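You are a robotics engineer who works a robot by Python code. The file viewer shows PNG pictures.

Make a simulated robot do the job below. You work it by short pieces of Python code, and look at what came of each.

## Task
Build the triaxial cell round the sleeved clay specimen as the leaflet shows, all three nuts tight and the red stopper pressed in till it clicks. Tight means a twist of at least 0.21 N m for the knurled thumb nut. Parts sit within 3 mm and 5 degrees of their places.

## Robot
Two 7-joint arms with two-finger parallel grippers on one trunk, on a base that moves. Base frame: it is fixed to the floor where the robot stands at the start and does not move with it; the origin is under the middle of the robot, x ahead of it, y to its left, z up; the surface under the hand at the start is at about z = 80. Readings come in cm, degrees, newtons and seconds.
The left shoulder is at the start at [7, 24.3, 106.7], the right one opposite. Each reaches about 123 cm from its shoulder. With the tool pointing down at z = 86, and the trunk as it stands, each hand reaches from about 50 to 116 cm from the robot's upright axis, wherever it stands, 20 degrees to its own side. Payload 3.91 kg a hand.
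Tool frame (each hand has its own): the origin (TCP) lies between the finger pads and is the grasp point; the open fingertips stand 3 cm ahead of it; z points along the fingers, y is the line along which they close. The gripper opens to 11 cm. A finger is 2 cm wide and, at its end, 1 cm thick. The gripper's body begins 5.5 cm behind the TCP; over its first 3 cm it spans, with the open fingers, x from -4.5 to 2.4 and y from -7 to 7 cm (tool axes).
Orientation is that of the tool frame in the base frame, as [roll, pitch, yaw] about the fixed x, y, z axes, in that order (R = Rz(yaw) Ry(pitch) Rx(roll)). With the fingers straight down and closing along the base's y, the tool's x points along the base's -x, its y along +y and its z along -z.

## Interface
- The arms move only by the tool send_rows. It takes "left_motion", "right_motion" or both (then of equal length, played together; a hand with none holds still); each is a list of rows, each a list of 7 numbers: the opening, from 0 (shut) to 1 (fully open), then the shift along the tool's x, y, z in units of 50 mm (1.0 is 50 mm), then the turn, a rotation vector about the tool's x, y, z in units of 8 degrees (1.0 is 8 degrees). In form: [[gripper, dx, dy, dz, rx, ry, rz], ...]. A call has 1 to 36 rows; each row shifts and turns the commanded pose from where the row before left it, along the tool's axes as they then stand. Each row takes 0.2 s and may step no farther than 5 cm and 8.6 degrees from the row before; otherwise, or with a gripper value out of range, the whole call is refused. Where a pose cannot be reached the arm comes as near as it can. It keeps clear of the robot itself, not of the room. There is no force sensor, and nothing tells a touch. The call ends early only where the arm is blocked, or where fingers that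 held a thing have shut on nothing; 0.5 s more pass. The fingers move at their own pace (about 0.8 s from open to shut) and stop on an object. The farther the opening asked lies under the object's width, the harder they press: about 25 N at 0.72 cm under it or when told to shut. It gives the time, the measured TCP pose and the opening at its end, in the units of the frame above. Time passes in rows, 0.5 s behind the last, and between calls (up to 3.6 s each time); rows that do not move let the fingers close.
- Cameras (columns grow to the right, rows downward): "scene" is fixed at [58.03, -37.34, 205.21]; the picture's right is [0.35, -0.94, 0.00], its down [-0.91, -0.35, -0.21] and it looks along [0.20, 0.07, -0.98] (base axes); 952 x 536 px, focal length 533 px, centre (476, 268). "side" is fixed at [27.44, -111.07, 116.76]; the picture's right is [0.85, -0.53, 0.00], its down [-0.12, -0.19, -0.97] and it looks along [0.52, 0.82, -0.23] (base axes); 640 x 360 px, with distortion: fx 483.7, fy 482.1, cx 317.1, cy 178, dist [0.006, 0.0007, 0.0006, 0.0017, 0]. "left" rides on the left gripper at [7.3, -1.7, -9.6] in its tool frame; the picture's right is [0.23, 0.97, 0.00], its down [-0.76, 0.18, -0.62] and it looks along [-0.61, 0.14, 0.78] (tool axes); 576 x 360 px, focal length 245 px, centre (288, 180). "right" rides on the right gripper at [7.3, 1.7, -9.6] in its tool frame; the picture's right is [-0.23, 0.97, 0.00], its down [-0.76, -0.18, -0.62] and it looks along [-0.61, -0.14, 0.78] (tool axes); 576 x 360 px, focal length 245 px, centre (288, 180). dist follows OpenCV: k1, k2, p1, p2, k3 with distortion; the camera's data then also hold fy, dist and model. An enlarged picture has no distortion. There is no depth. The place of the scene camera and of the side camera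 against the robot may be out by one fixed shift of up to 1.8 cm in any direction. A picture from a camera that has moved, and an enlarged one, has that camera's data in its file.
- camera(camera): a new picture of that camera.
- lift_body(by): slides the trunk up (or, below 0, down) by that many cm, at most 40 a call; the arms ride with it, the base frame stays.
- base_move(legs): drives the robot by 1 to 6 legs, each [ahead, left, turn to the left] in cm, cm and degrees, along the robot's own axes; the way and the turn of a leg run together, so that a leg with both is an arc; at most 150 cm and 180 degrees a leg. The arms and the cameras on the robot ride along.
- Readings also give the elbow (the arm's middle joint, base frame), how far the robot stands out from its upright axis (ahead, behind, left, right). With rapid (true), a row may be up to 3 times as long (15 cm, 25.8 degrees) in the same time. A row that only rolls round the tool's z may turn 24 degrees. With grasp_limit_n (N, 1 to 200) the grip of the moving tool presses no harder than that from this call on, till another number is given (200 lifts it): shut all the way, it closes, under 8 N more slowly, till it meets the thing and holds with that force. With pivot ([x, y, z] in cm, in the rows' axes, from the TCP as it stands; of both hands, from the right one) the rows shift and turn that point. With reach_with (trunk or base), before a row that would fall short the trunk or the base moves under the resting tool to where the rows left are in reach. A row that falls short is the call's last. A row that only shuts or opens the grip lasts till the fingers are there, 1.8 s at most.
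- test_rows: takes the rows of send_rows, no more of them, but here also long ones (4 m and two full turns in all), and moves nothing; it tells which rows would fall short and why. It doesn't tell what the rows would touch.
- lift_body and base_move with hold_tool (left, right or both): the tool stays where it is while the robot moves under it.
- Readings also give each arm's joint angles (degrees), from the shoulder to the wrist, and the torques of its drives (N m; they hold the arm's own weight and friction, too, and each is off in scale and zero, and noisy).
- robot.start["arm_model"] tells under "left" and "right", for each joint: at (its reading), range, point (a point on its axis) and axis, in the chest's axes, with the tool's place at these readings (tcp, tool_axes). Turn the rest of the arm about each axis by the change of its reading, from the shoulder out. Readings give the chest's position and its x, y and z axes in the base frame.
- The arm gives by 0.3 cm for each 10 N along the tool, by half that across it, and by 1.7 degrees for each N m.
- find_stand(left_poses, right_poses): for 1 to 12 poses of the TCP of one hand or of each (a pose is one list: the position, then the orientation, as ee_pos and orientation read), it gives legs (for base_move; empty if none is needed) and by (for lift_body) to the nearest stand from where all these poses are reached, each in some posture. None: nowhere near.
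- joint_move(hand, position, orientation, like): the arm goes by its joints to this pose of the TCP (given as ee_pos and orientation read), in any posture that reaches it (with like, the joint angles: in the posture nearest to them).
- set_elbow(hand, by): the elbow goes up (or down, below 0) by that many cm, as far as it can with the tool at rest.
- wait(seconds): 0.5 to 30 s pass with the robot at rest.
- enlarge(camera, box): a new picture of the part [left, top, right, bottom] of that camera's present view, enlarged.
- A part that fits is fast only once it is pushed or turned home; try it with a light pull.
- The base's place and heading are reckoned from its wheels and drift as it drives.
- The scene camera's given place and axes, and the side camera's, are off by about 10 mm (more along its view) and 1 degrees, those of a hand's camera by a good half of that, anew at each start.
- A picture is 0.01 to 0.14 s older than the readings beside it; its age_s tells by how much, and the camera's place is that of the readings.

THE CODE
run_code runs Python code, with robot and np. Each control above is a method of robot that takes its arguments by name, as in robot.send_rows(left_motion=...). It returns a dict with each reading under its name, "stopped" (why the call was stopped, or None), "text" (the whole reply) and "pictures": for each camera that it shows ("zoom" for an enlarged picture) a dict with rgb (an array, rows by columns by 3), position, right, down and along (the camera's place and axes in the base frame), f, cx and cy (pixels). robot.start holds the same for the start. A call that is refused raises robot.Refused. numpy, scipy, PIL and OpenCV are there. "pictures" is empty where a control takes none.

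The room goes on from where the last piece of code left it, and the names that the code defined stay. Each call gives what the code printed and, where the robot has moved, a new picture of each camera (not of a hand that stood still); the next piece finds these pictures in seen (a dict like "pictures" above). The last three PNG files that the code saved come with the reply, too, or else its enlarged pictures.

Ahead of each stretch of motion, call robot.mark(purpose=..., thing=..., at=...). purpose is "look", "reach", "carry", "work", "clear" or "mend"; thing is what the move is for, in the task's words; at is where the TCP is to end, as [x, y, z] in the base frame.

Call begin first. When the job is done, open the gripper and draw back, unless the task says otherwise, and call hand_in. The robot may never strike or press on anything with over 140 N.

Request:
begin()

```text
The code runs in /workdir/runs/start0.
time_s: 0.0
left_ee_pos: [80.28, -11.66, 111.86]
left_orientation: [180.0, 0.0, 180.0]
left_width: 10.99
left_joint angles: [91.9, 9.8, -64.6, 80.6, 87.2, -115.4, 70.5]
left_joint torques: [74.53, 0.16, 25.03, 1.56, 0.27, -1.08, 0.29]
left_elbow: [60.77, 29.91, 110.01]
right_ee_pos: [53.31, -51.37, 107.84]
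right_orientation: [179.9, -0.1, -179.9]
right_width: 11.03
right_joint angles: [6.4, 108.6, 7.6, 122.8, -67.2, 91.3, -146.8]
right_joint torques: [17.36, 26.32, 14.06, -8.03, 0.21, -0.01, -0.01]
right_elbow: [8.88, -75.3, 124.5]
trunk travel left (down, up): [-51.2, 42.8]
robot x, y, heading: [-0.04, 0.35, 0.2]
stands out: [86.2, 27.0, 38.9, 85.5]
chest position: [0.95, -0.5, 106.69]
chest axes: [[1.0, 0.0, -0.0083], [0.0, 1.0, 0.0044], [0.0083, -0.0044, 1.0]]
at 0 s; pictures: scene, right, left, side
```

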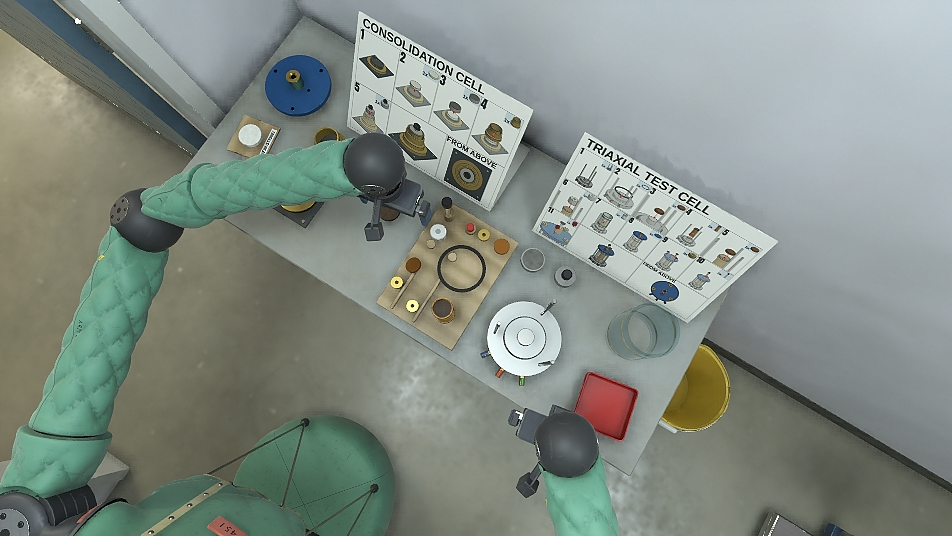

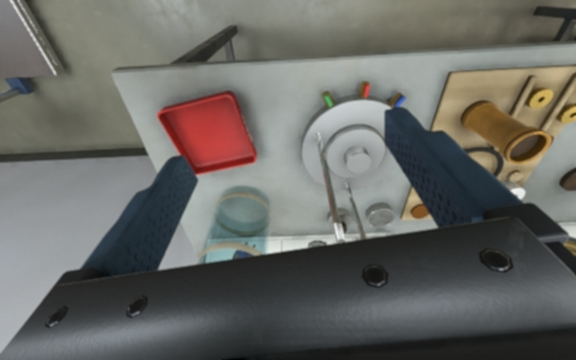

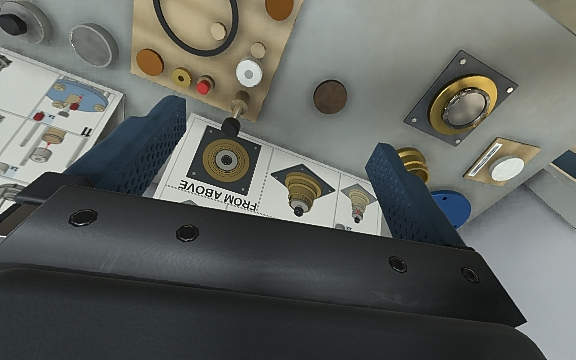

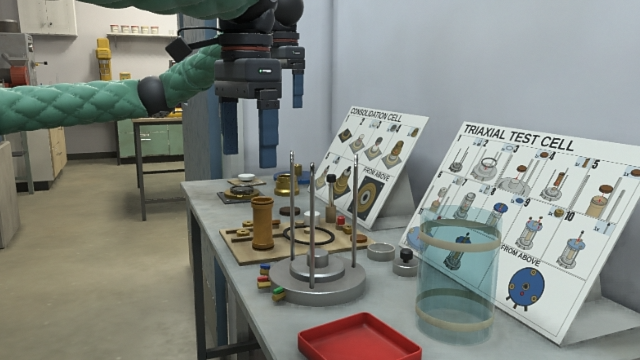

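```python
from PIL import Image
import numpy as np
def zoom(cam, box, name):
    r = robot.enlarge(camera=cam, box=box)
    p = r['pictures']['zoom']
    Image.fromarray(p['rgb']).save(name)
    return p
p=zoom('scene',[525,125,785,325],'a.png'); print(p['rgb'].shape, {k:v for k,v in p.items() if k!='rgb'})
p=zoom('side',[400,115,640,345],'b.png')
p=zoom('scene',[370,185,590,395],'c.png')
print(robot.start.keys())
print(robot.start['arm_model'])
```

```text
(536, 952, 3) {'position': array([ 58.03, -37.34, 205.21]), 'right': array([ 0.3544, -0.9351,  0.    ]), 'down': array([-0.914 , -0.3464, -0.2111]), 'along': array([ 0.1974,  0.0748, -0.9775]), 'f': 1428.3, 'cx': -3.7, 'cy': 383.2, 'age_s': 0.014}
dict_keys(['stopped', 'text', 'time_s', 'left_ee_pos', 'left_orientation', 'left_width', 'left_joint angles', 'left_joint torques', 'left_elbow', 'right_ee_pos', 'right_orientation', 'right_width', 'right_joint angles', 'right_joint torques', 'right_elbow', 'trunk travel left (down, up)', 'robot x, y, heading', 'stands out', 'chest position', 'chest axes', 'pictures', 'arm_model'])
{'left': {'at': [91.94, 9.78, -64.56, 80.57, 87.17, -115.42, 70.5], 'range': [[-66.0, 170.0], [-23.0, 147.0], [-147.0, 147.0], [2.0, 144.0], [-164.0, 164.0], [-115.0, 115.0], [-172.0, 172.0]], 'point': [[6.11, 16.05, 0.06], [6.11, 24.72, 0.02], [22.09, 27.47, 0.68], [59.86, 30.61, 3.85], [68.09, 18.23, 10.76], [78.09, -10.57, 25.71], [78.18, -10.61, 20.21]], 'axis': [[0.0, -1.0, 0.0044], [-0.0421, 0.0044, 0.9991], [-0.9846, -0.17, -0.0407], [0.1108, -0.4273, -0.8973], [-0.2946, 0.8482, -0.4403], [-0.9425, -0.3339, -0.0125], [-0.0159, 0.0074, 0.9998]], 'slides': [False, False, False, False, False, False, False], 'tcp': [78.4, -10.71, 6.71], 'tool_axes': [[-0.9999, -0.0001, -0.0159], [0.0, 1.0, -0.0074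], [0.0159, -0.0074, -0.9998]]}, 'right': {'at': [6.42, 108.57, 7.65, 122.75, -67.19, 91.32, -146.78], 'range': [[-66.0, 170.0], [-23.0, 147.0], [-147.0, 147.0], [2.0, 144.0], [-164.0, 164.0], [-115.0, 115.0], [-172.0, 172.0]], 'point': [[6.11, -15.12, 0.19], [6.11, -23.78, 0.23], [5.49, -39.14, 5.43], [7.64, -74.81, 18.46], [22.81, -68.91, 20.46], [51.17, -50.29, 21.55], [51.26, -50.33, 16.05]], 'axis': [[0.0, -1.0, 0.0044], [-0.9928, -0.0005, -0.12], [-0.0383, -0.9465, 0.3204], [-0.2449, 0.3197, 0.9153], [0.8355, 0.5486, 0.0319], [-0.5484, 0.8361, -0.0152], [0.0158, -0.0078, -0.9998]], 'slides': [False, False, False, False, False, False, False], 'tcp': [51.47, -50.44, 2.55], 'tool_axes': [[-0.9999, -0.0009, -0.0158], [-0.0008, 1.0, -0.0078], [0.0158, -0.0078, -0.9998]]}}
at 0 s; pictures: a.png, b.png, c.png
```

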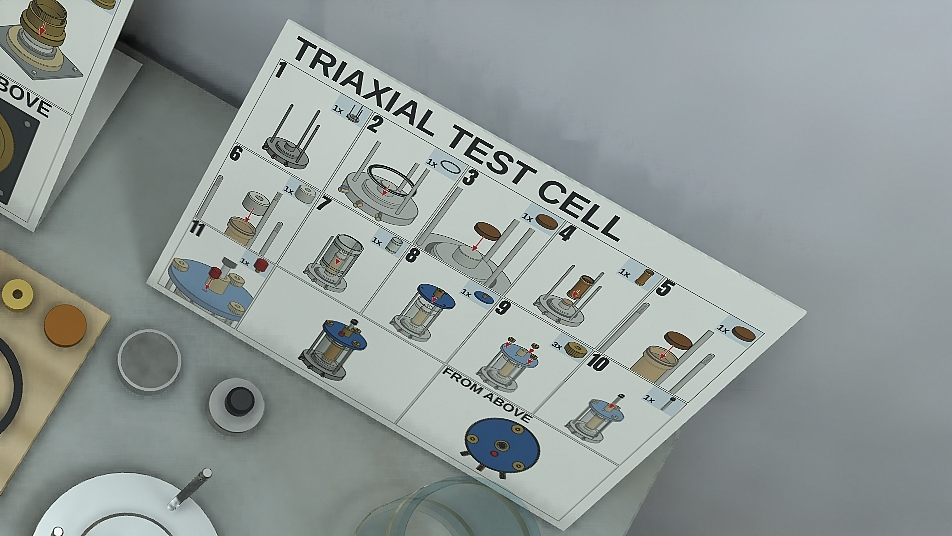

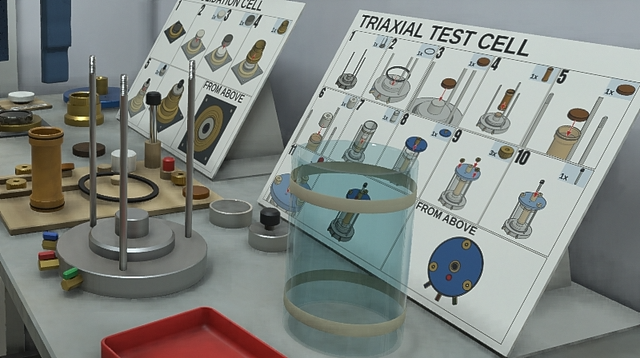

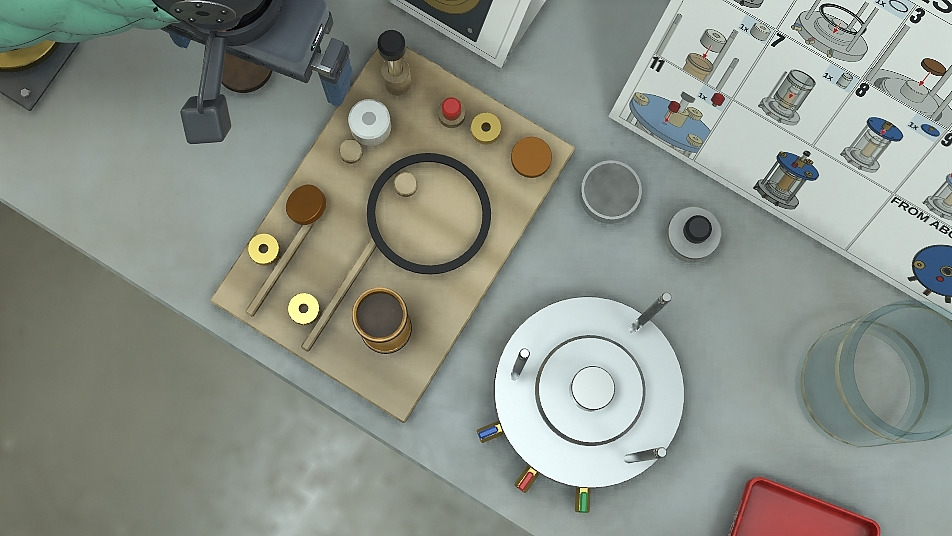

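```python
p=zoom('scene',[545,135,675,208],'a.png')
p=zoom('scene',[630,190,770,280],'b.png')
p=zoom('scene',[525,180,665,270],'c.png')
```

```text
at 0 s; pictures: a.png, b.png, c.png
```

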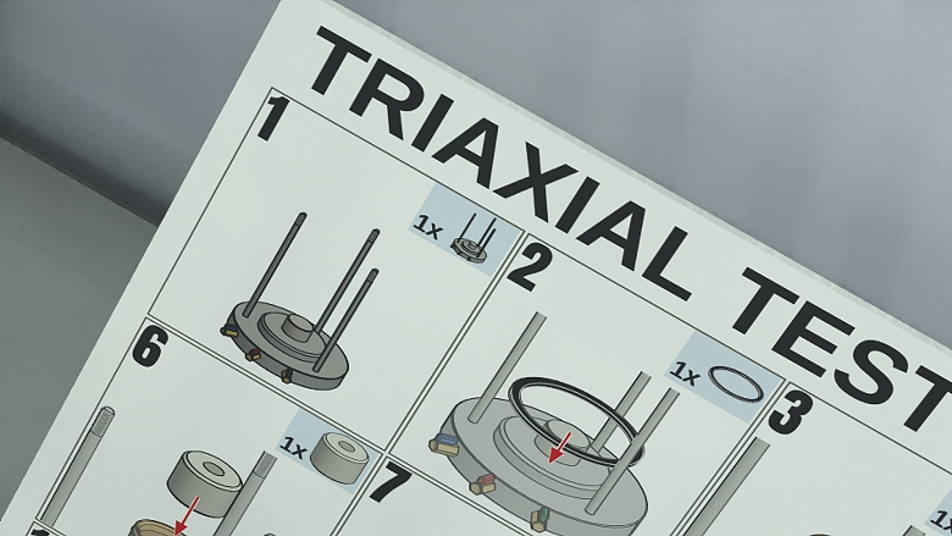

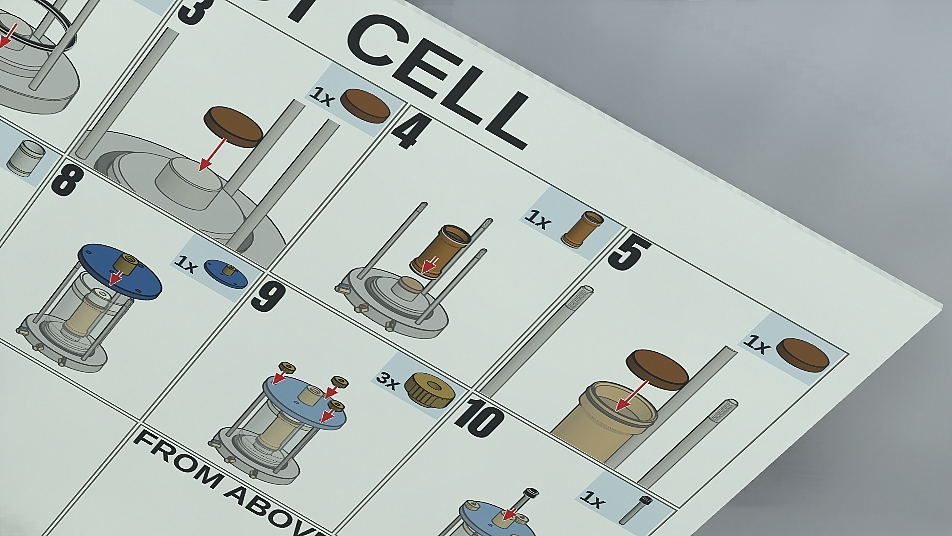

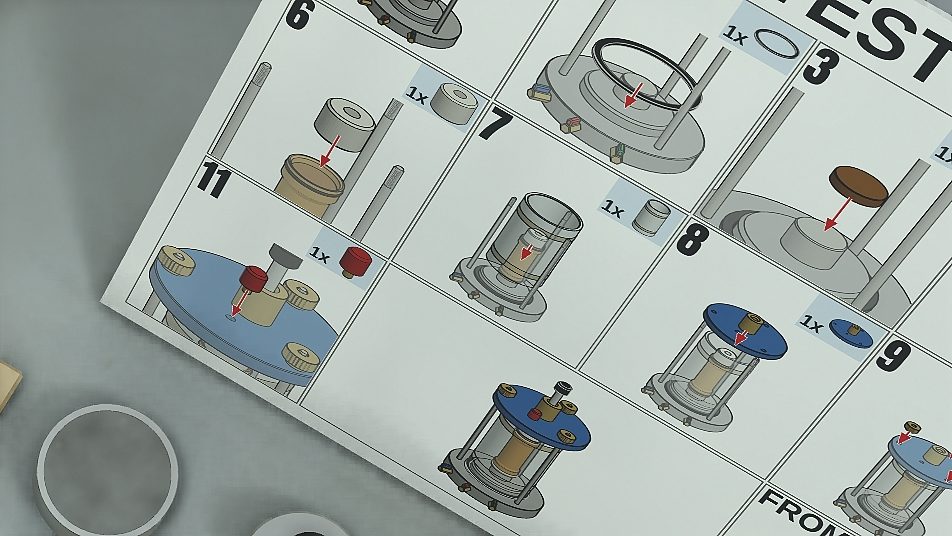

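```python
p=zoom('scene',[630,245,730,315],'a.png')
p=zoom('scene',[215,40,375,170],'b.png')
p=zoom('scene',[340,10,540,210],'c.png')
```

```text
at 0 s; pictures: a.png, b.png, c.png
```

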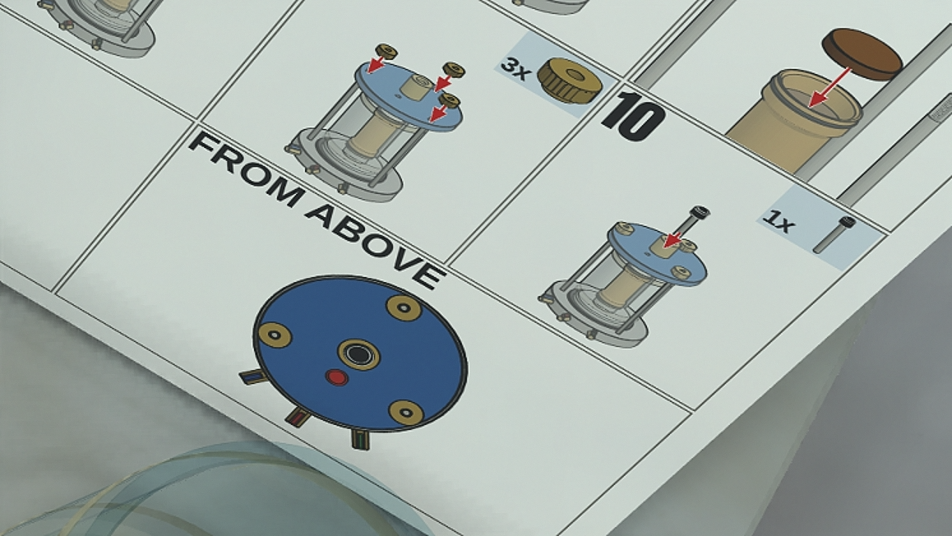

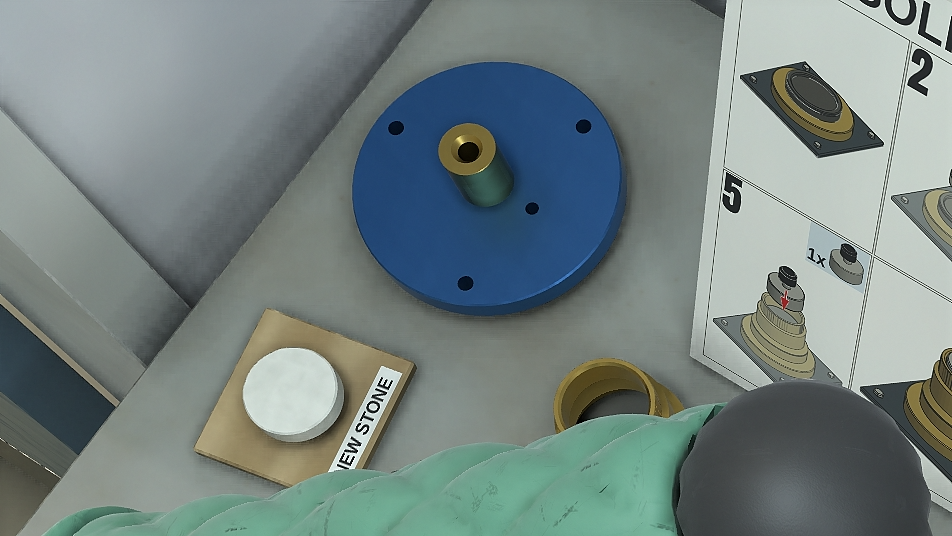

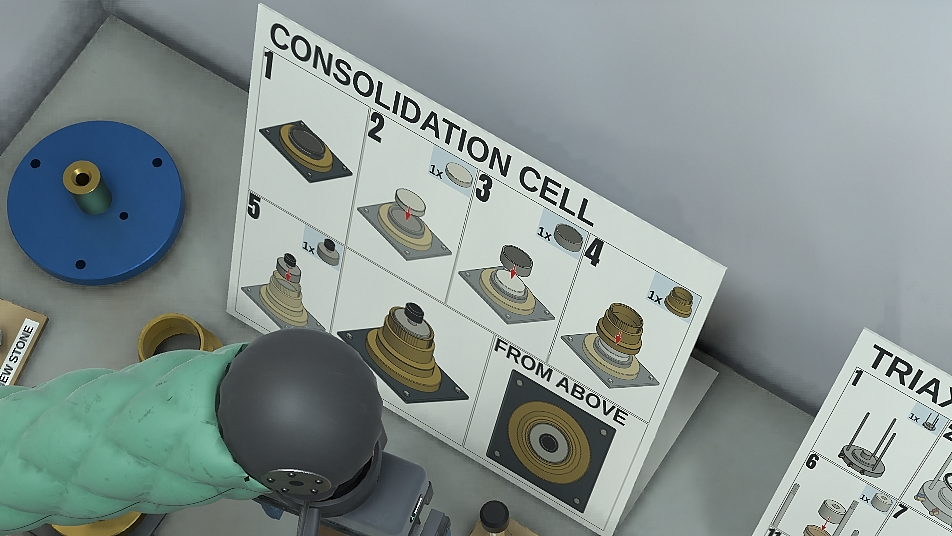

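```python
p=zoom('side',[210,160,380,270],'a.png')
p=zoom('side',[240,140,400,320],'b.png')
p=zoom('side',[210,160,320,222],'c.png')
```

```text
at 0 s; pictures: a.png, b.png, c.png
```

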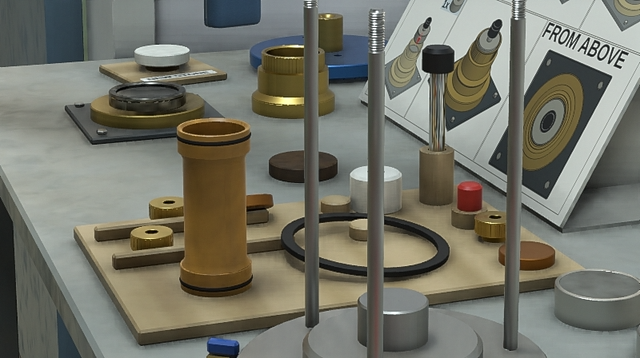

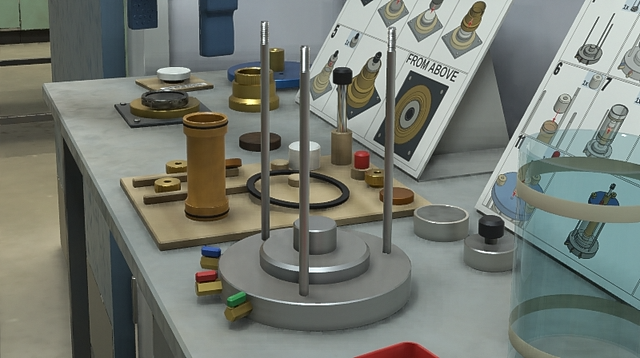

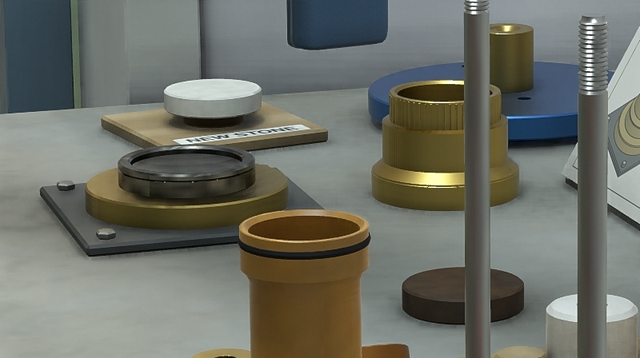

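```python
import pickle
S0={k:dict(v) for k,v in robot.start['pictures'].items()}
for k,v in S0.items(): print(k,{a:b for a,b in v.items() if a!='rgb'})
zA=zoom('scene',[400,190,530,275],'a.png')
zB=zoom('scene',[370,250,510,352],'b.png')
zC=zoom('scene',[470,290,580,392],'c.png')
for z in (zA,zB,zC): print({a:b for a,b in z.items() if a!='rgb'})
```

```text
scene {'position': array([ 58.03, -37.34, 205.21]), 'right': array([ 0.3544, -0.9351,  0.    ]), 'down': array([-0.914 , -0.3464, -0.2111]), 'along': array([ 0.1974,  0.0748, -0.9775]), 'f': 532.9, 'cx': 476.0, 'cy': 268.0, 'age_s': 0.014}
right {'position': array([ 45.97, -49.73, 117.46]), 'right': array([2.251e-01, 9.743e-01, 5.000e-04]), 'down': array([ 0.7624, -0.1764,  0.6226]), 'along': array([ 0.6067, -0.1397, -0.7826]), 'f': 244.6, 'cx': 288.0, 'cy': 180.0, 'age_s': 0.025}
left {'position': array([ 73.03, -13.47, 121.47]), 'right': array([-2.268e-01,  9.739e-01,  2.000e-04]), 'down': array([0.7616, 0.1773, 0.6232]), 'along': array([ 0.607 ,  0.1415, -0.782 ]), 'f': 244.6, 'cx': 288.0, 'cy': 180.0, 'age_s': 0.043}
side {'position': array([  27.44, -111.07,  116.76]), 'right': array([ 0.8452, -0.5344,  0.    ]), 'down': array([-0.1223, -0.1934, -0.9735]), 'along': array([ 0.5202,  0.8228, -0.2288]), 'f': 483.7, 'cx': 317.1, 'cy': 178.0, 'fy': 482.1, 'dist': array([0.006 , 0.0007, 0.0006, 0.0017, 0.    ]), 'model': 'radial', 'age_s': 0.035}
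{'position': array([ 58.03, -37.34, 205.21]), 'right': array([ 0.3544, -0.9351,  0.    ]), 'down': array([-0.914 , -0.3464, -0.2111]), 'along': array([ 0.1974,  0.0748, -0.9775]), 'f': 3360.6, 'cx': 545.4, 'cy': 491.9, 'age_s': 0.014}
{'position': array([ 58.03, -37.34, 205.21]), 'right': array([ 0.3544, -0.9351,  0.    ]), 'down': array([-0.914 , -0.3464, -0.2111]), 'along': array([ 0.1974,  0.0748, -0.9775]), 'f': 2800.5, 'cx': 665.2, 'cy': 94.6, 'age_s': 0.014}
{'position': array([ 58.03, -37.34, 205.21]), 'right': array([ 0.3544, -0.9351,  0.    ]), 'down': array([-0.914 , -0.3464, -0.2111]), 'along': array([ 0.1974,  0.0748, -0.9775]), 'f': 2800.5, 'cx': 218.5, 'cy': -115.6, 'age_s': 0.014}
at 0 s; pictures: a.png, b.png, c.png
```

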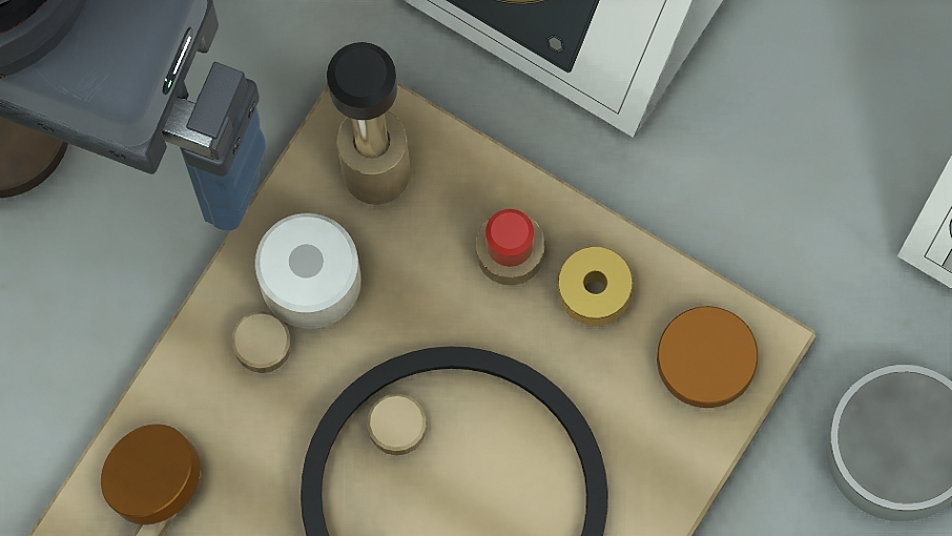

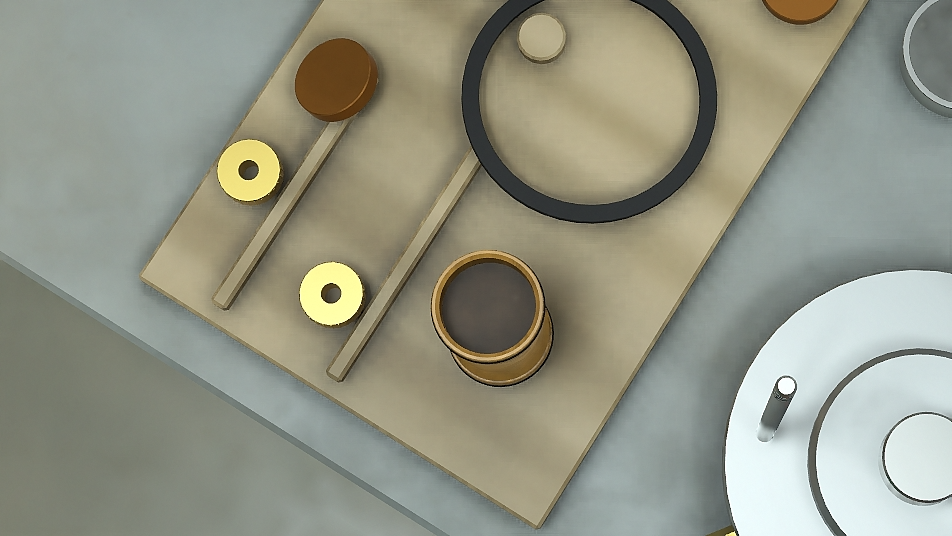

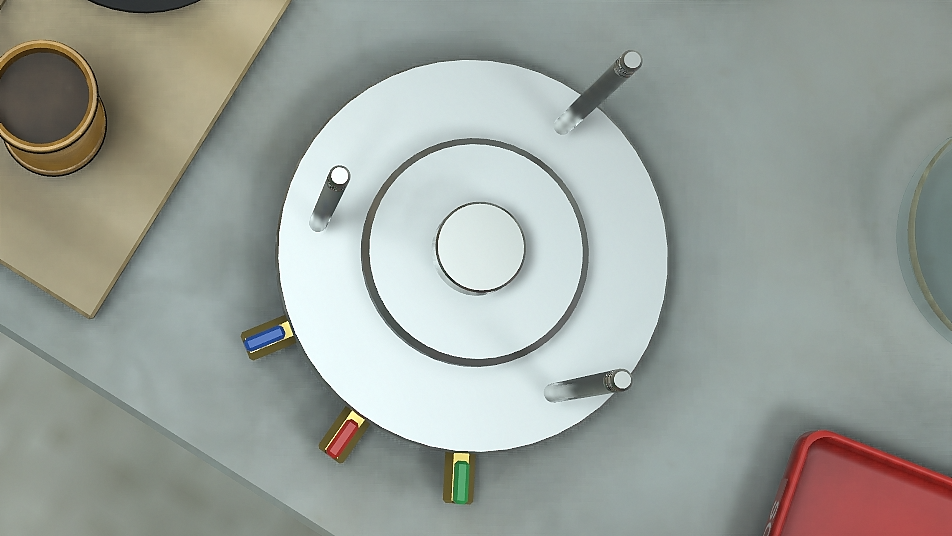

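```python
sA=zoom('side',[212,205,302,262],'a.png')
sB=zoom('side',[280,195,380,255],'b.png')
sC=zoom('left',[120,0,320,140],'c.png')
for z in (sA,sB,sC): print({a:b for a,b in z.items() if a!='rgb'})
```

```text
{'position': array([  27.44, -111.07,  116.76]), 'right': array([ 0.8452, -0.5344,  0.    ]), 'down': array([-0.1223, -0.1934, -0.9735]), 'along': array([ 0.5202,  0.8228, -0.2288]), 'f': 3029.8, 'cx': 696.7, 'cy': -169.5, 'age_s': 0.035}
{'position': array([  27.44, -111.07,  116.76]), 'right': array([ 0.8452, -0.5344,  0.    ]), 'down': array([-0.1223, -0.1934, -0.9735]), 'along': array([ 0.5202,  0.8228, -0.2288]), 'f': 2877.8, 'cx': 243.3, 'cy': -101.2, 'age_s': 0.035}
{'position': array([ 73.03, -13.47, 121.47]), 'right': array([-2.268e-01,  9.739e-01,  2.000e-04]), 'down': array([0.7616, 0.1773, 0.6232]), 'along': array([ 0.607 ,  0.1415, -0.782 ]), 'f': 629.0, 'cx': 462.9, 'cy': 462.9, 'age_s': 0.043}
at 0 s; pictures: a.png, b.png, c.png
```

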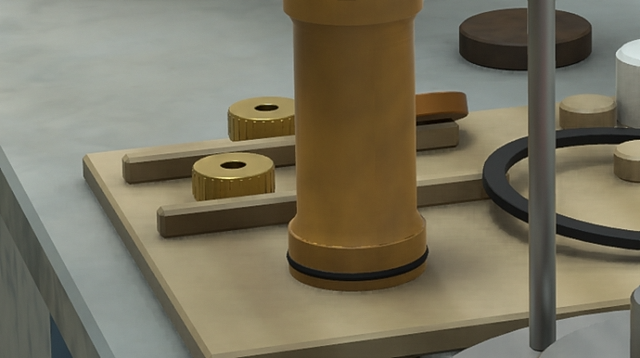

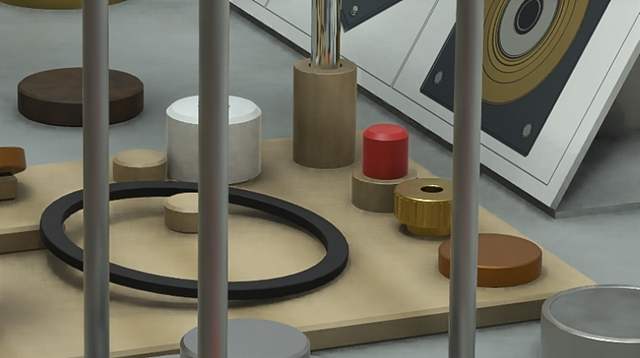

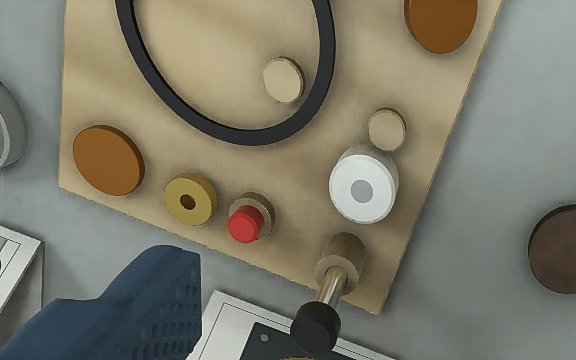

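```python
rA=zoom('right',[420,60,576,220],'a.png')
rB=zoom('scene',[590,285,700,375],'b.png')
rC=zoom('side',[400,190,520,355],'c.png')
for z in (rA,rB,rC): print({a:b for a,b in z.items() if a!='rgb'})
```

```text
{'position': array([ 45.97, -49.73, 117.46]), 'right': array([2.251e-01, 9.743e-01, 5.000e-04]), 'down': array([ 0.7624, -0.1764,  0.6226]), 'along': array([ 0.6067, -0.1397, -0.7826]), 'f': 550.4, 'cx': -72.0, 'cy': 270.0, 'age_s': 0.025}
{'position': array([ 58.03, -37.34, 205.21]), 'right': array([ 0.3544, -0.9351,  0.    ]), 'down': array([-0.914 , -0.3464, -0.2111]), 'along': array([ 0.1974,  0.0748, -0.9775]), 'f': 3173.9, 'cx': -530.5, 'cy': -101.2, 'age_s': 0.014}
{'position': array([  27.44, -111.07,  116.76]), 'right': array([ 0.8452, -0.5344,  0.    ]), 'down': array([-0.1223, -0.1934, -0.9735]), 'along': array([ 0.5202,  0.8228, -0.2288]), 'f': 1048.9, 'cx': 11.0, 'cy': -25.9, 'age_s': 0.035}
at 0 s; pictures: a.png, b.png, c.png
```

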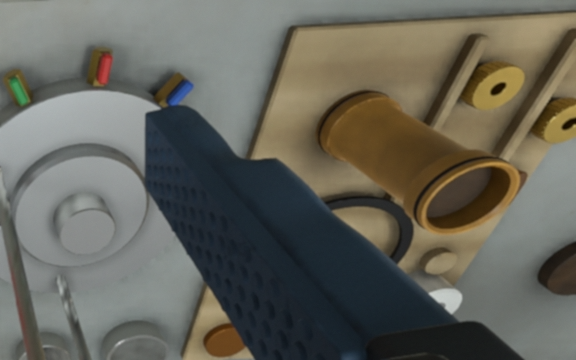

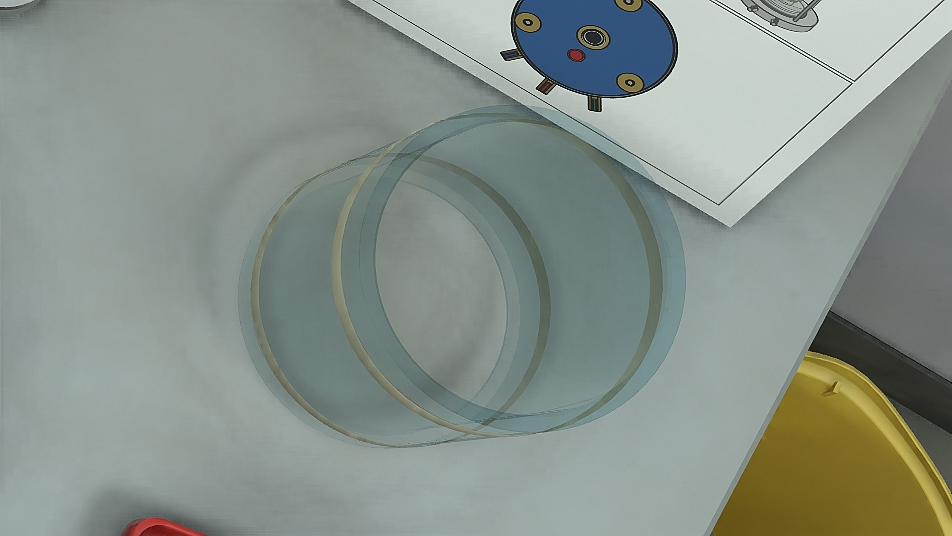

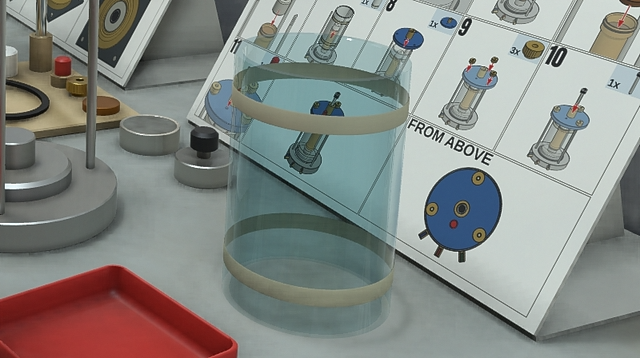

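```python
gA=zoom('side',[150,0,330,180],'a.png')
gB=zoom('scene',[495,395,615,505],'b.png')
gC=zoom('scene',[335,125,445,250],'c.png')
for z in (gA,gB,gC): print({a:b for a,b in z.items() if a in('f','cx','cy')})
print(robot.start['text'])
```

```text
{'f': 959.3, 'cx': 473.0, 'cy': 354.2}
{'f': 2596.8, 'cx': 91.1, 'cy': -618.8}
{'f': 2285.2, 'cx': 844.8, 'cy': 613.2}
time_s: 0.0
left_ee_pos: [80.28, -11.66, 111.86]
left_orientation: [180.0, 0.0, 180.0]
left_width: 10.99
left_joint angles: [91.9, 9.8, -64.6, 80.6, 87.2, -115.4, 70.5]
left_joint torques: [74.53, 0.16, 25.03, 1.56, 0.27, -1.08, 0.29]
left_elbow: [60.77, 29.91, 110.01]
right_ee_pos: [53.31, -51.37, 107.84]
right_orientation: [179.9, -0.1, -179.9]
right_width: 11.03
right_joint angles: [6.4, 108.6, 7.6, 122.8, -67.2, 91.3, -146.8]
right_joint torques: [17.36, 26.32, 14.06, -8.03, 0.21, -0.01, -0.01]
right_elbow: [8.88, -75.3, 124.5]
trunk travel left (down, up): [-51.2, 42.8]
robot x, y, heading: [-0.04, 0.35, 0.2]
stands out: [86.2, 27.0, 38.9, 85.5]
chest position: [0.95, -0.5, 106.69]
chest axes: [[1.0, 0.0, -0.0083], [0.0, 1.0, 0.0044], [0.0083, -0.0044, 1.0]]
at 0 s; pictures: a.png, b.png, c.png
```

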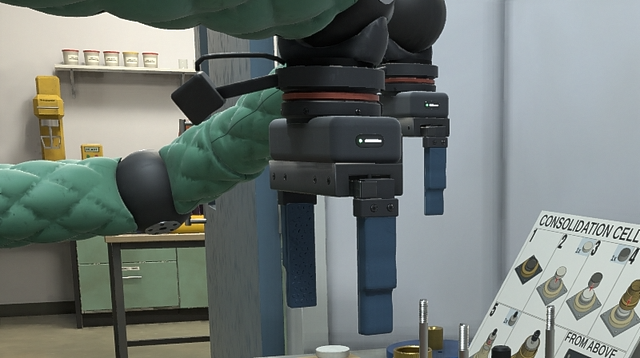

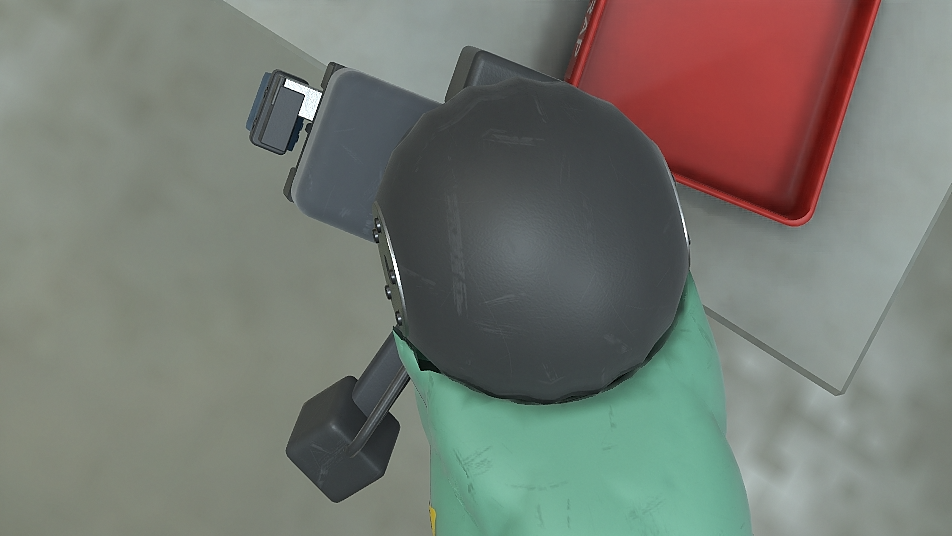

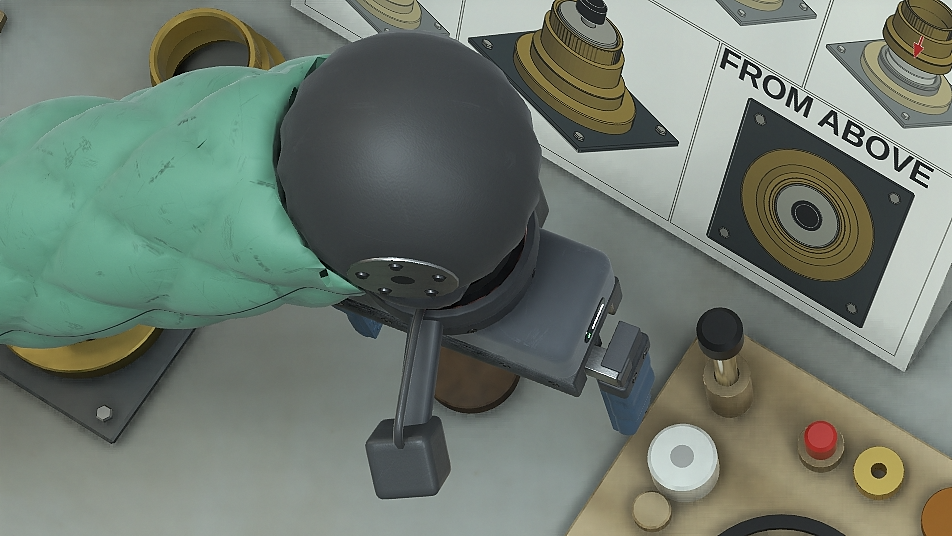

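```python
lib = r'''
import numpy as np, cv2, time, pickle
from PIL import Image, ImageDraw
from scipy.spatial.transform import Rotation as Rot
from scipy.optimize import least_squares
from scipy import ndimage as ndi
np.set_printoptions(precision=3, suppress=True, linewidth=160)
def ortho(M):
    U,_,Vt=np.linalg.svd(M); return U@Vt
def given(p):
    if '_R' not in p: p['_R']=ortho(np.stack([p['right'],p['down'],p['along']],1))
    return np.array(p['position'],float), p['_R']
def campose(p,cal=None):
    c,R=given(p); d=(cal or CAL)[p['cam']]
    return c+R@d[3:6], R@Rot.from_rotvec(d[:3]).as_matrix()
def proj(p,X,cal=None):
    c,R=campose(p,cal); Y=(np.asarray(X,float)-c)@R
    return np.stack([p['f']*Y[...,0]/Y[...,2]+p['cx']+PO, p['f']*Y[...,1]/Y[...,2]+p['cy']+PO],-1)
def ray(p,uv,cal=None):
    c,R=campose(p,cal); uv=np.asarray(uv,float)
    d=np.stack([(uv[...,0]-p['cx']-PO)/p['f'],(uv[...,1]-p['cy']-PO)/p['f'],np.ones(uv.shape[:-1])],-1)@R.T
    return c,d/np.linalg.norm(d,axis=-1,keepdims=True)
def atz(p,uv,z):
    c,d=ray(p,uv); return c+d*((z-c[2])/d[...,2])[...,None]
def tri(obs):
    A=np.zeros((3,3));b=np.zeros(3);rs=[]
    for p,uv in obs:
        c,d=ray(p,uv);M=np.eye(3)-np.outer(d,d);A+=M;b+=M@c;rs.append((c,M))
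    X=np.linalg.solve(A,b)
    return X,np.array([np.linalg.norm(M@(X-c)) for c,M in rs])
def zoom(cam,box,name=None):
    p=robot.enlarge(camera=cam,box=[int(round(b)) for b in box])['pictures']['zoom']; p['cam']=cam
    p['id']=len(PICS); p['stop']=STOP[0]; PICS.append(p)
    if name: Image.fromarray(p['rgb']).save(name)
    return p
def snap(cam):
    p=robot.camera(camera=cam)['pictures'][cam]; p['cam']=cam; p['id']=len(PICS); p['stop']=STOP[0]; PICS.append(p); return p
_cur={}
def cur(cam):
    if _cur.get(cam,(None,))[0]!=STOP[0]: _cur[cam]=(STOP[0],snap(cam))
    return _cur[cam][1]
def look(cam,X,size,name=None):
    """enlarge round world point X; size = height of view in cm"""
    p=cur(cam); c,R=campose(p); uv=proj(p,X); H,W=p['rgb'].shape[:2]
    h=size*p['f']/((np.asarray(X)-c)@R[:,2]); h=min(max(h,H/6),H); w=h*W/H
    l=np.clip(uv[0]-w/2,0,W-w); t=np.clip(uv[1]-h/2,0,H-h)
    return zoom(cam,[l,t,l+w,t+h],name)
def basis(n):
    n=np.asarray(n,float); n=n/np.linalg.norm(n); a=np.array([1.,0,0]) if abs(n[0])<.9 else np.array([0,1.,0])
    a=a-n*(a@n); a/=np.linalg.norm(a); return a,np.cross(n,a),n
def circ(C,r,n=(0,0,1),N=90,ang=None):
    a,b,n=basis(n); t=np.linspace(0,2*np.pi,N,endpoint=False) if ang is None else np.radians(ang)
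    return np.asarray(C,float)+r*(np.cos(t)[:,None]*a+np.sin(t)[:,None]*b)
def draw(p,name=None,curves=(),pts=(),uvs=(),s=1,crop=None,gain=1,grid=0):
    rgb=np.clip(p['rgb'].astype(float)*gain,0,255).astype(np.uint8); o=np.zeros(2)
    if crop is not None:
        crop=[int(c) for c in crop]; rgb=rgb[crop[1]:crop[3],crop[0]:crop[2]]; o=np.array(crop[:2],float)
    im=Image.fromarray(rgb); im=im.resize((int(im.width*s),int(im.height*s)),Image.BICUBIC); d=ImageDraw.Draw(im)
    T=lambda uv:(np.asarray(uv,float)-o+.5)*s-.5
    if grid:
        for u in range(int(np.ceil(o[0]/grid))*grid,int(o[0]+rgb.shape[1]),grid):
            x=T([u,0])[0]; d.line([x,0,x,8],fill=(255,255,0)); d.text((x+2,8),str(u),fill=(255,255,0))
        for v in range(int(np.ceil(o[1]/grid))*grid,int(o[1]+rgb.shape[0]),grid):
            y=T([0,v])[1]; d.line([0,y,8,y],fill=(255,255,0)); d.text((10,y-4),str(v),fill=(255,255,0))
    cols=[(255,0,0),(0,255,0),(0,200,255),(255,0,255),(255,255,0)]
    for i,c in enumerate(curves):
        for u,v in T(proj(p,c)): d.ellipse([u-.6,v-.6,u+.6,v+.6],fill=cols[i%5])
    for X in pts:
        u,v=T(proj(p,X)); d.line([u-5,v,u+5,v],fill=(255,0,255)); d.line([u,v-5,u,v+5],fill=(255,0,255))
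    for uv in uvs:
        for u,v in T(np.reshape(uv,(-1,2))): d.point([round(u),round(v)],fill=(0,255,0))
    if name: im.save(name)
    return im
def tile(ims,name,cols=2):
    ims=[Image.fromarray(i['rgb']) if isinstance(i,dict) else i for i in ims]
    w=max(i.width for i in ims);h=max(i.height for i in ims);rows=(len(ims)+cols-1)//cols
    o=Image.new('RGB',(w*min(cols,len(ims)),h*rows))
    for k,i in enumerate(ims): o.paste(i,((k%cols)*w,(k//cols)*h))
    o.save(name)
'''
open('lib.py','w').write(lib)
PICS=[]; STOP=[0]; PO=-0.5
CAL={k:np.zeros(6) for k in ['scene','side','left','right']}
exec(lib)
for z in (zA,zB,zC,rB,gB,gC): z['cam']='scene'
for z in (sA,sB,rC,gA): z['cam']='side'
sC['cam']='left'; rA['cam']='right'
for z in (zA,zB,zC,rB,gB,gC,sA,sB,rC,gA,sC,rA): z['id']=len(PICS); z['stop']=0; PICS.append(z)
print(tri([(zA,(510,232)),(sB,(386,130)),(sC,(243,226))]))
print(tri([(zA,(595,282)),(sB,(431,188)),(sC,(187.5,202))]))
print(tri([(zA,(707.5,354)),(sB,(490,251)),(sC,(106,161))]))
print(tri([(zA,(305.5,261)),(sB,(214,108)),(sC,(362,191))]))
print(tri([(zB,(331,293)),(sA,(233,164)),(rA,(498,90))]))
t=time.time()
l1=zoom('left',[120,80,216,140]); l2=zoom('left',[340,130,436,190]); r1=zoom('right',[135,140,231,200]); r2=zoom('right',[365,95,461,155])
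print(time.time()-t)
for z in (l1,l2,r1,r2): print({a:b for a,b in z.items() if a in('f','cx','cy','position','along')})
tile([draw(z,gain=1.6,grid=50) for z in (l1,l2,r1,r2)],'a.png')
```

```text
(array([ 89.997, -23.375,  82.236]), array([1.791, 0.413, 1.491]))
(array([ 89.63 , -27.004,  81.06 ]), array([1.78 , 0.49 , 1.414]))
(array([ 88.62 , -31.992,  80.325]), array([1.841, 0.46 , 1.489]))
(array([ 86.303, -16.5  ,  81.954]), array([1.746, 0.389, 1.443]))
(array([ 68.338, -16.325,  80.94 ]), array([1.26 , 0.459, 0.99 ]))
1.032379150390625
{'position': array([ 73.03, -13.47, 121.47]), 'along': array([ 0.607,  0.141, -0.782]), 'f': 1467.7, 'cx': 1008.0, 'cy': 600.0}
{'position': array([ 73.03, -13.47, 121.47]), 'along': array([ 0.607,  0.141, -0.782]), 'f': 1467.7, 'cx': -312.0, 'cy': 300.0}
{'position': array([ 45.97, -49.73, 117.46]), 'along': array([ 0.607, -0.14 , -0.783]), 'f': 1467.7, 'cx': 918.0, 'cy': 240.0}
{'position': array([ 45.97, -49.73, 117.46]), 'along': array([ 0.607, -0.14 , -0.783]), 'f': 1467.7, 'cx': -462.0, 'cy': 510.0}
at 0 s; pictures: a.png
```

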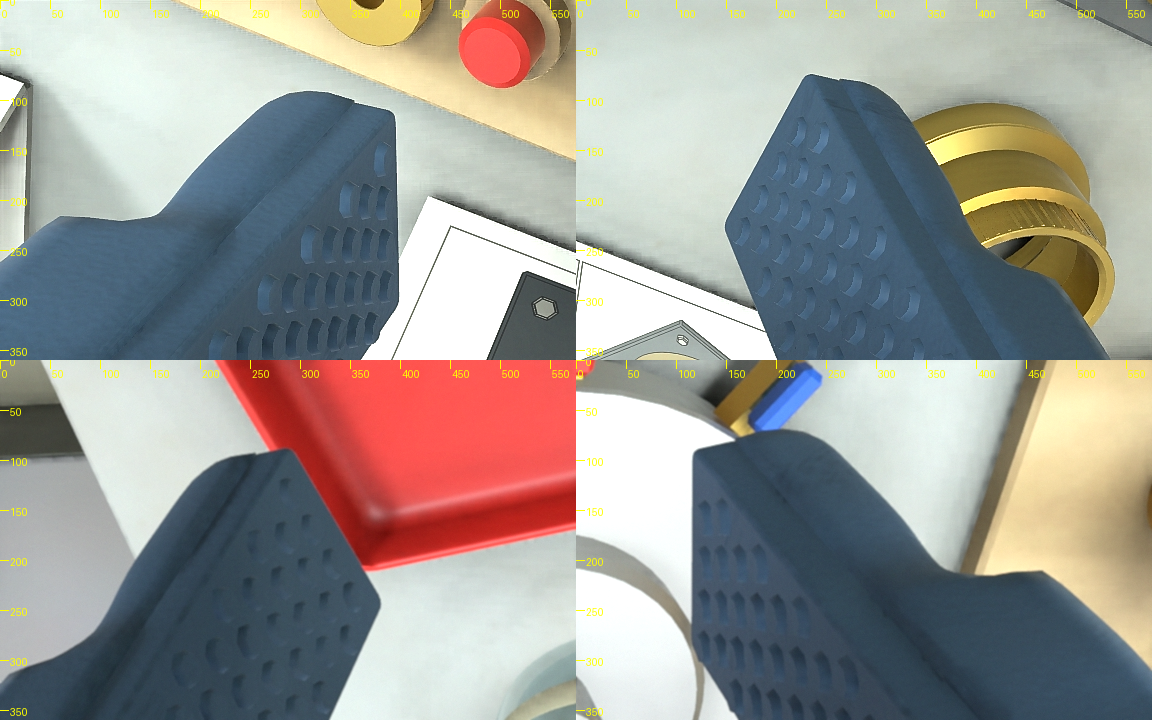

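```python
lib2=r'''
def eul(o): return Rot.from_euler('xyz',o,degrees=True).as_matrix()
def tcp(h,r=None):
    r=r or LAST[0]
    return np.array(r[h+'_ee_pos'],float), eul(r[h+'_orientation'])
def seg(a,b,n=30): return np.linspace(np.array(a,float),np.array(b,float),n)
def fingers(h,r=None):
    r=r or LAST[0]; P,R=tcp(h,r); w=r[h+'_width']/2; out=[]
    for s in (-1,1):
        q=np.vstack([seg([1,s*w,-3],[1,s*w,3],60),seg([1,s*w,3],[-1,s*w,3]),seg([-1,s*w,3],[-1,s*w,-3],60),seg([1,s*w,3],[1,s*(w+1),3],15),seg([1,s*(w+1),3],[-1,s*(w+1),3]),seg([-1,s*w,3],[-1,s*(w+1),3],15)])
        out.append(P+q@R.T)
    return out
'''
exec(lib2); LAST=[robot.start]; READ={0:robot.start}
tile([draw(z,gain=1.6,grid=50,curves=fingers(z['cam'])) for z in (l1,l2,r1,r2)],'a.png')
for h in ('left','right'):
    P,R=tcp(h); c,Rc=given(cur(h)); print(h,R.T@(c-P)); print(R.T@Rc)
f1=look('side',[53.3,-51.4,107.5],10); f2=look('side',[80.3,-11.7,111.5],10)
tile([draw(f1,gain=1.5,grid=50,curves=fingers('right')),draw(f2,gain=1.5,grid=50,curves=fingers('left'))],'b.png')
```

```text
left [ 7.25 -1.81 -9.61]
[[ 0.227 -0.762 -0.607]
 [ 0.974  0.177  0.142]
 [-0.    -0.623  0.782]]
right [ 7.354  1.67  -9.604]
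[[-0.227 -0.761 -0.608]
 [ 0.974 -0.177 -0.142]
 [ 0.001 -0.624  0.781]]
at 0 s; pictures: a.png, b.png
```

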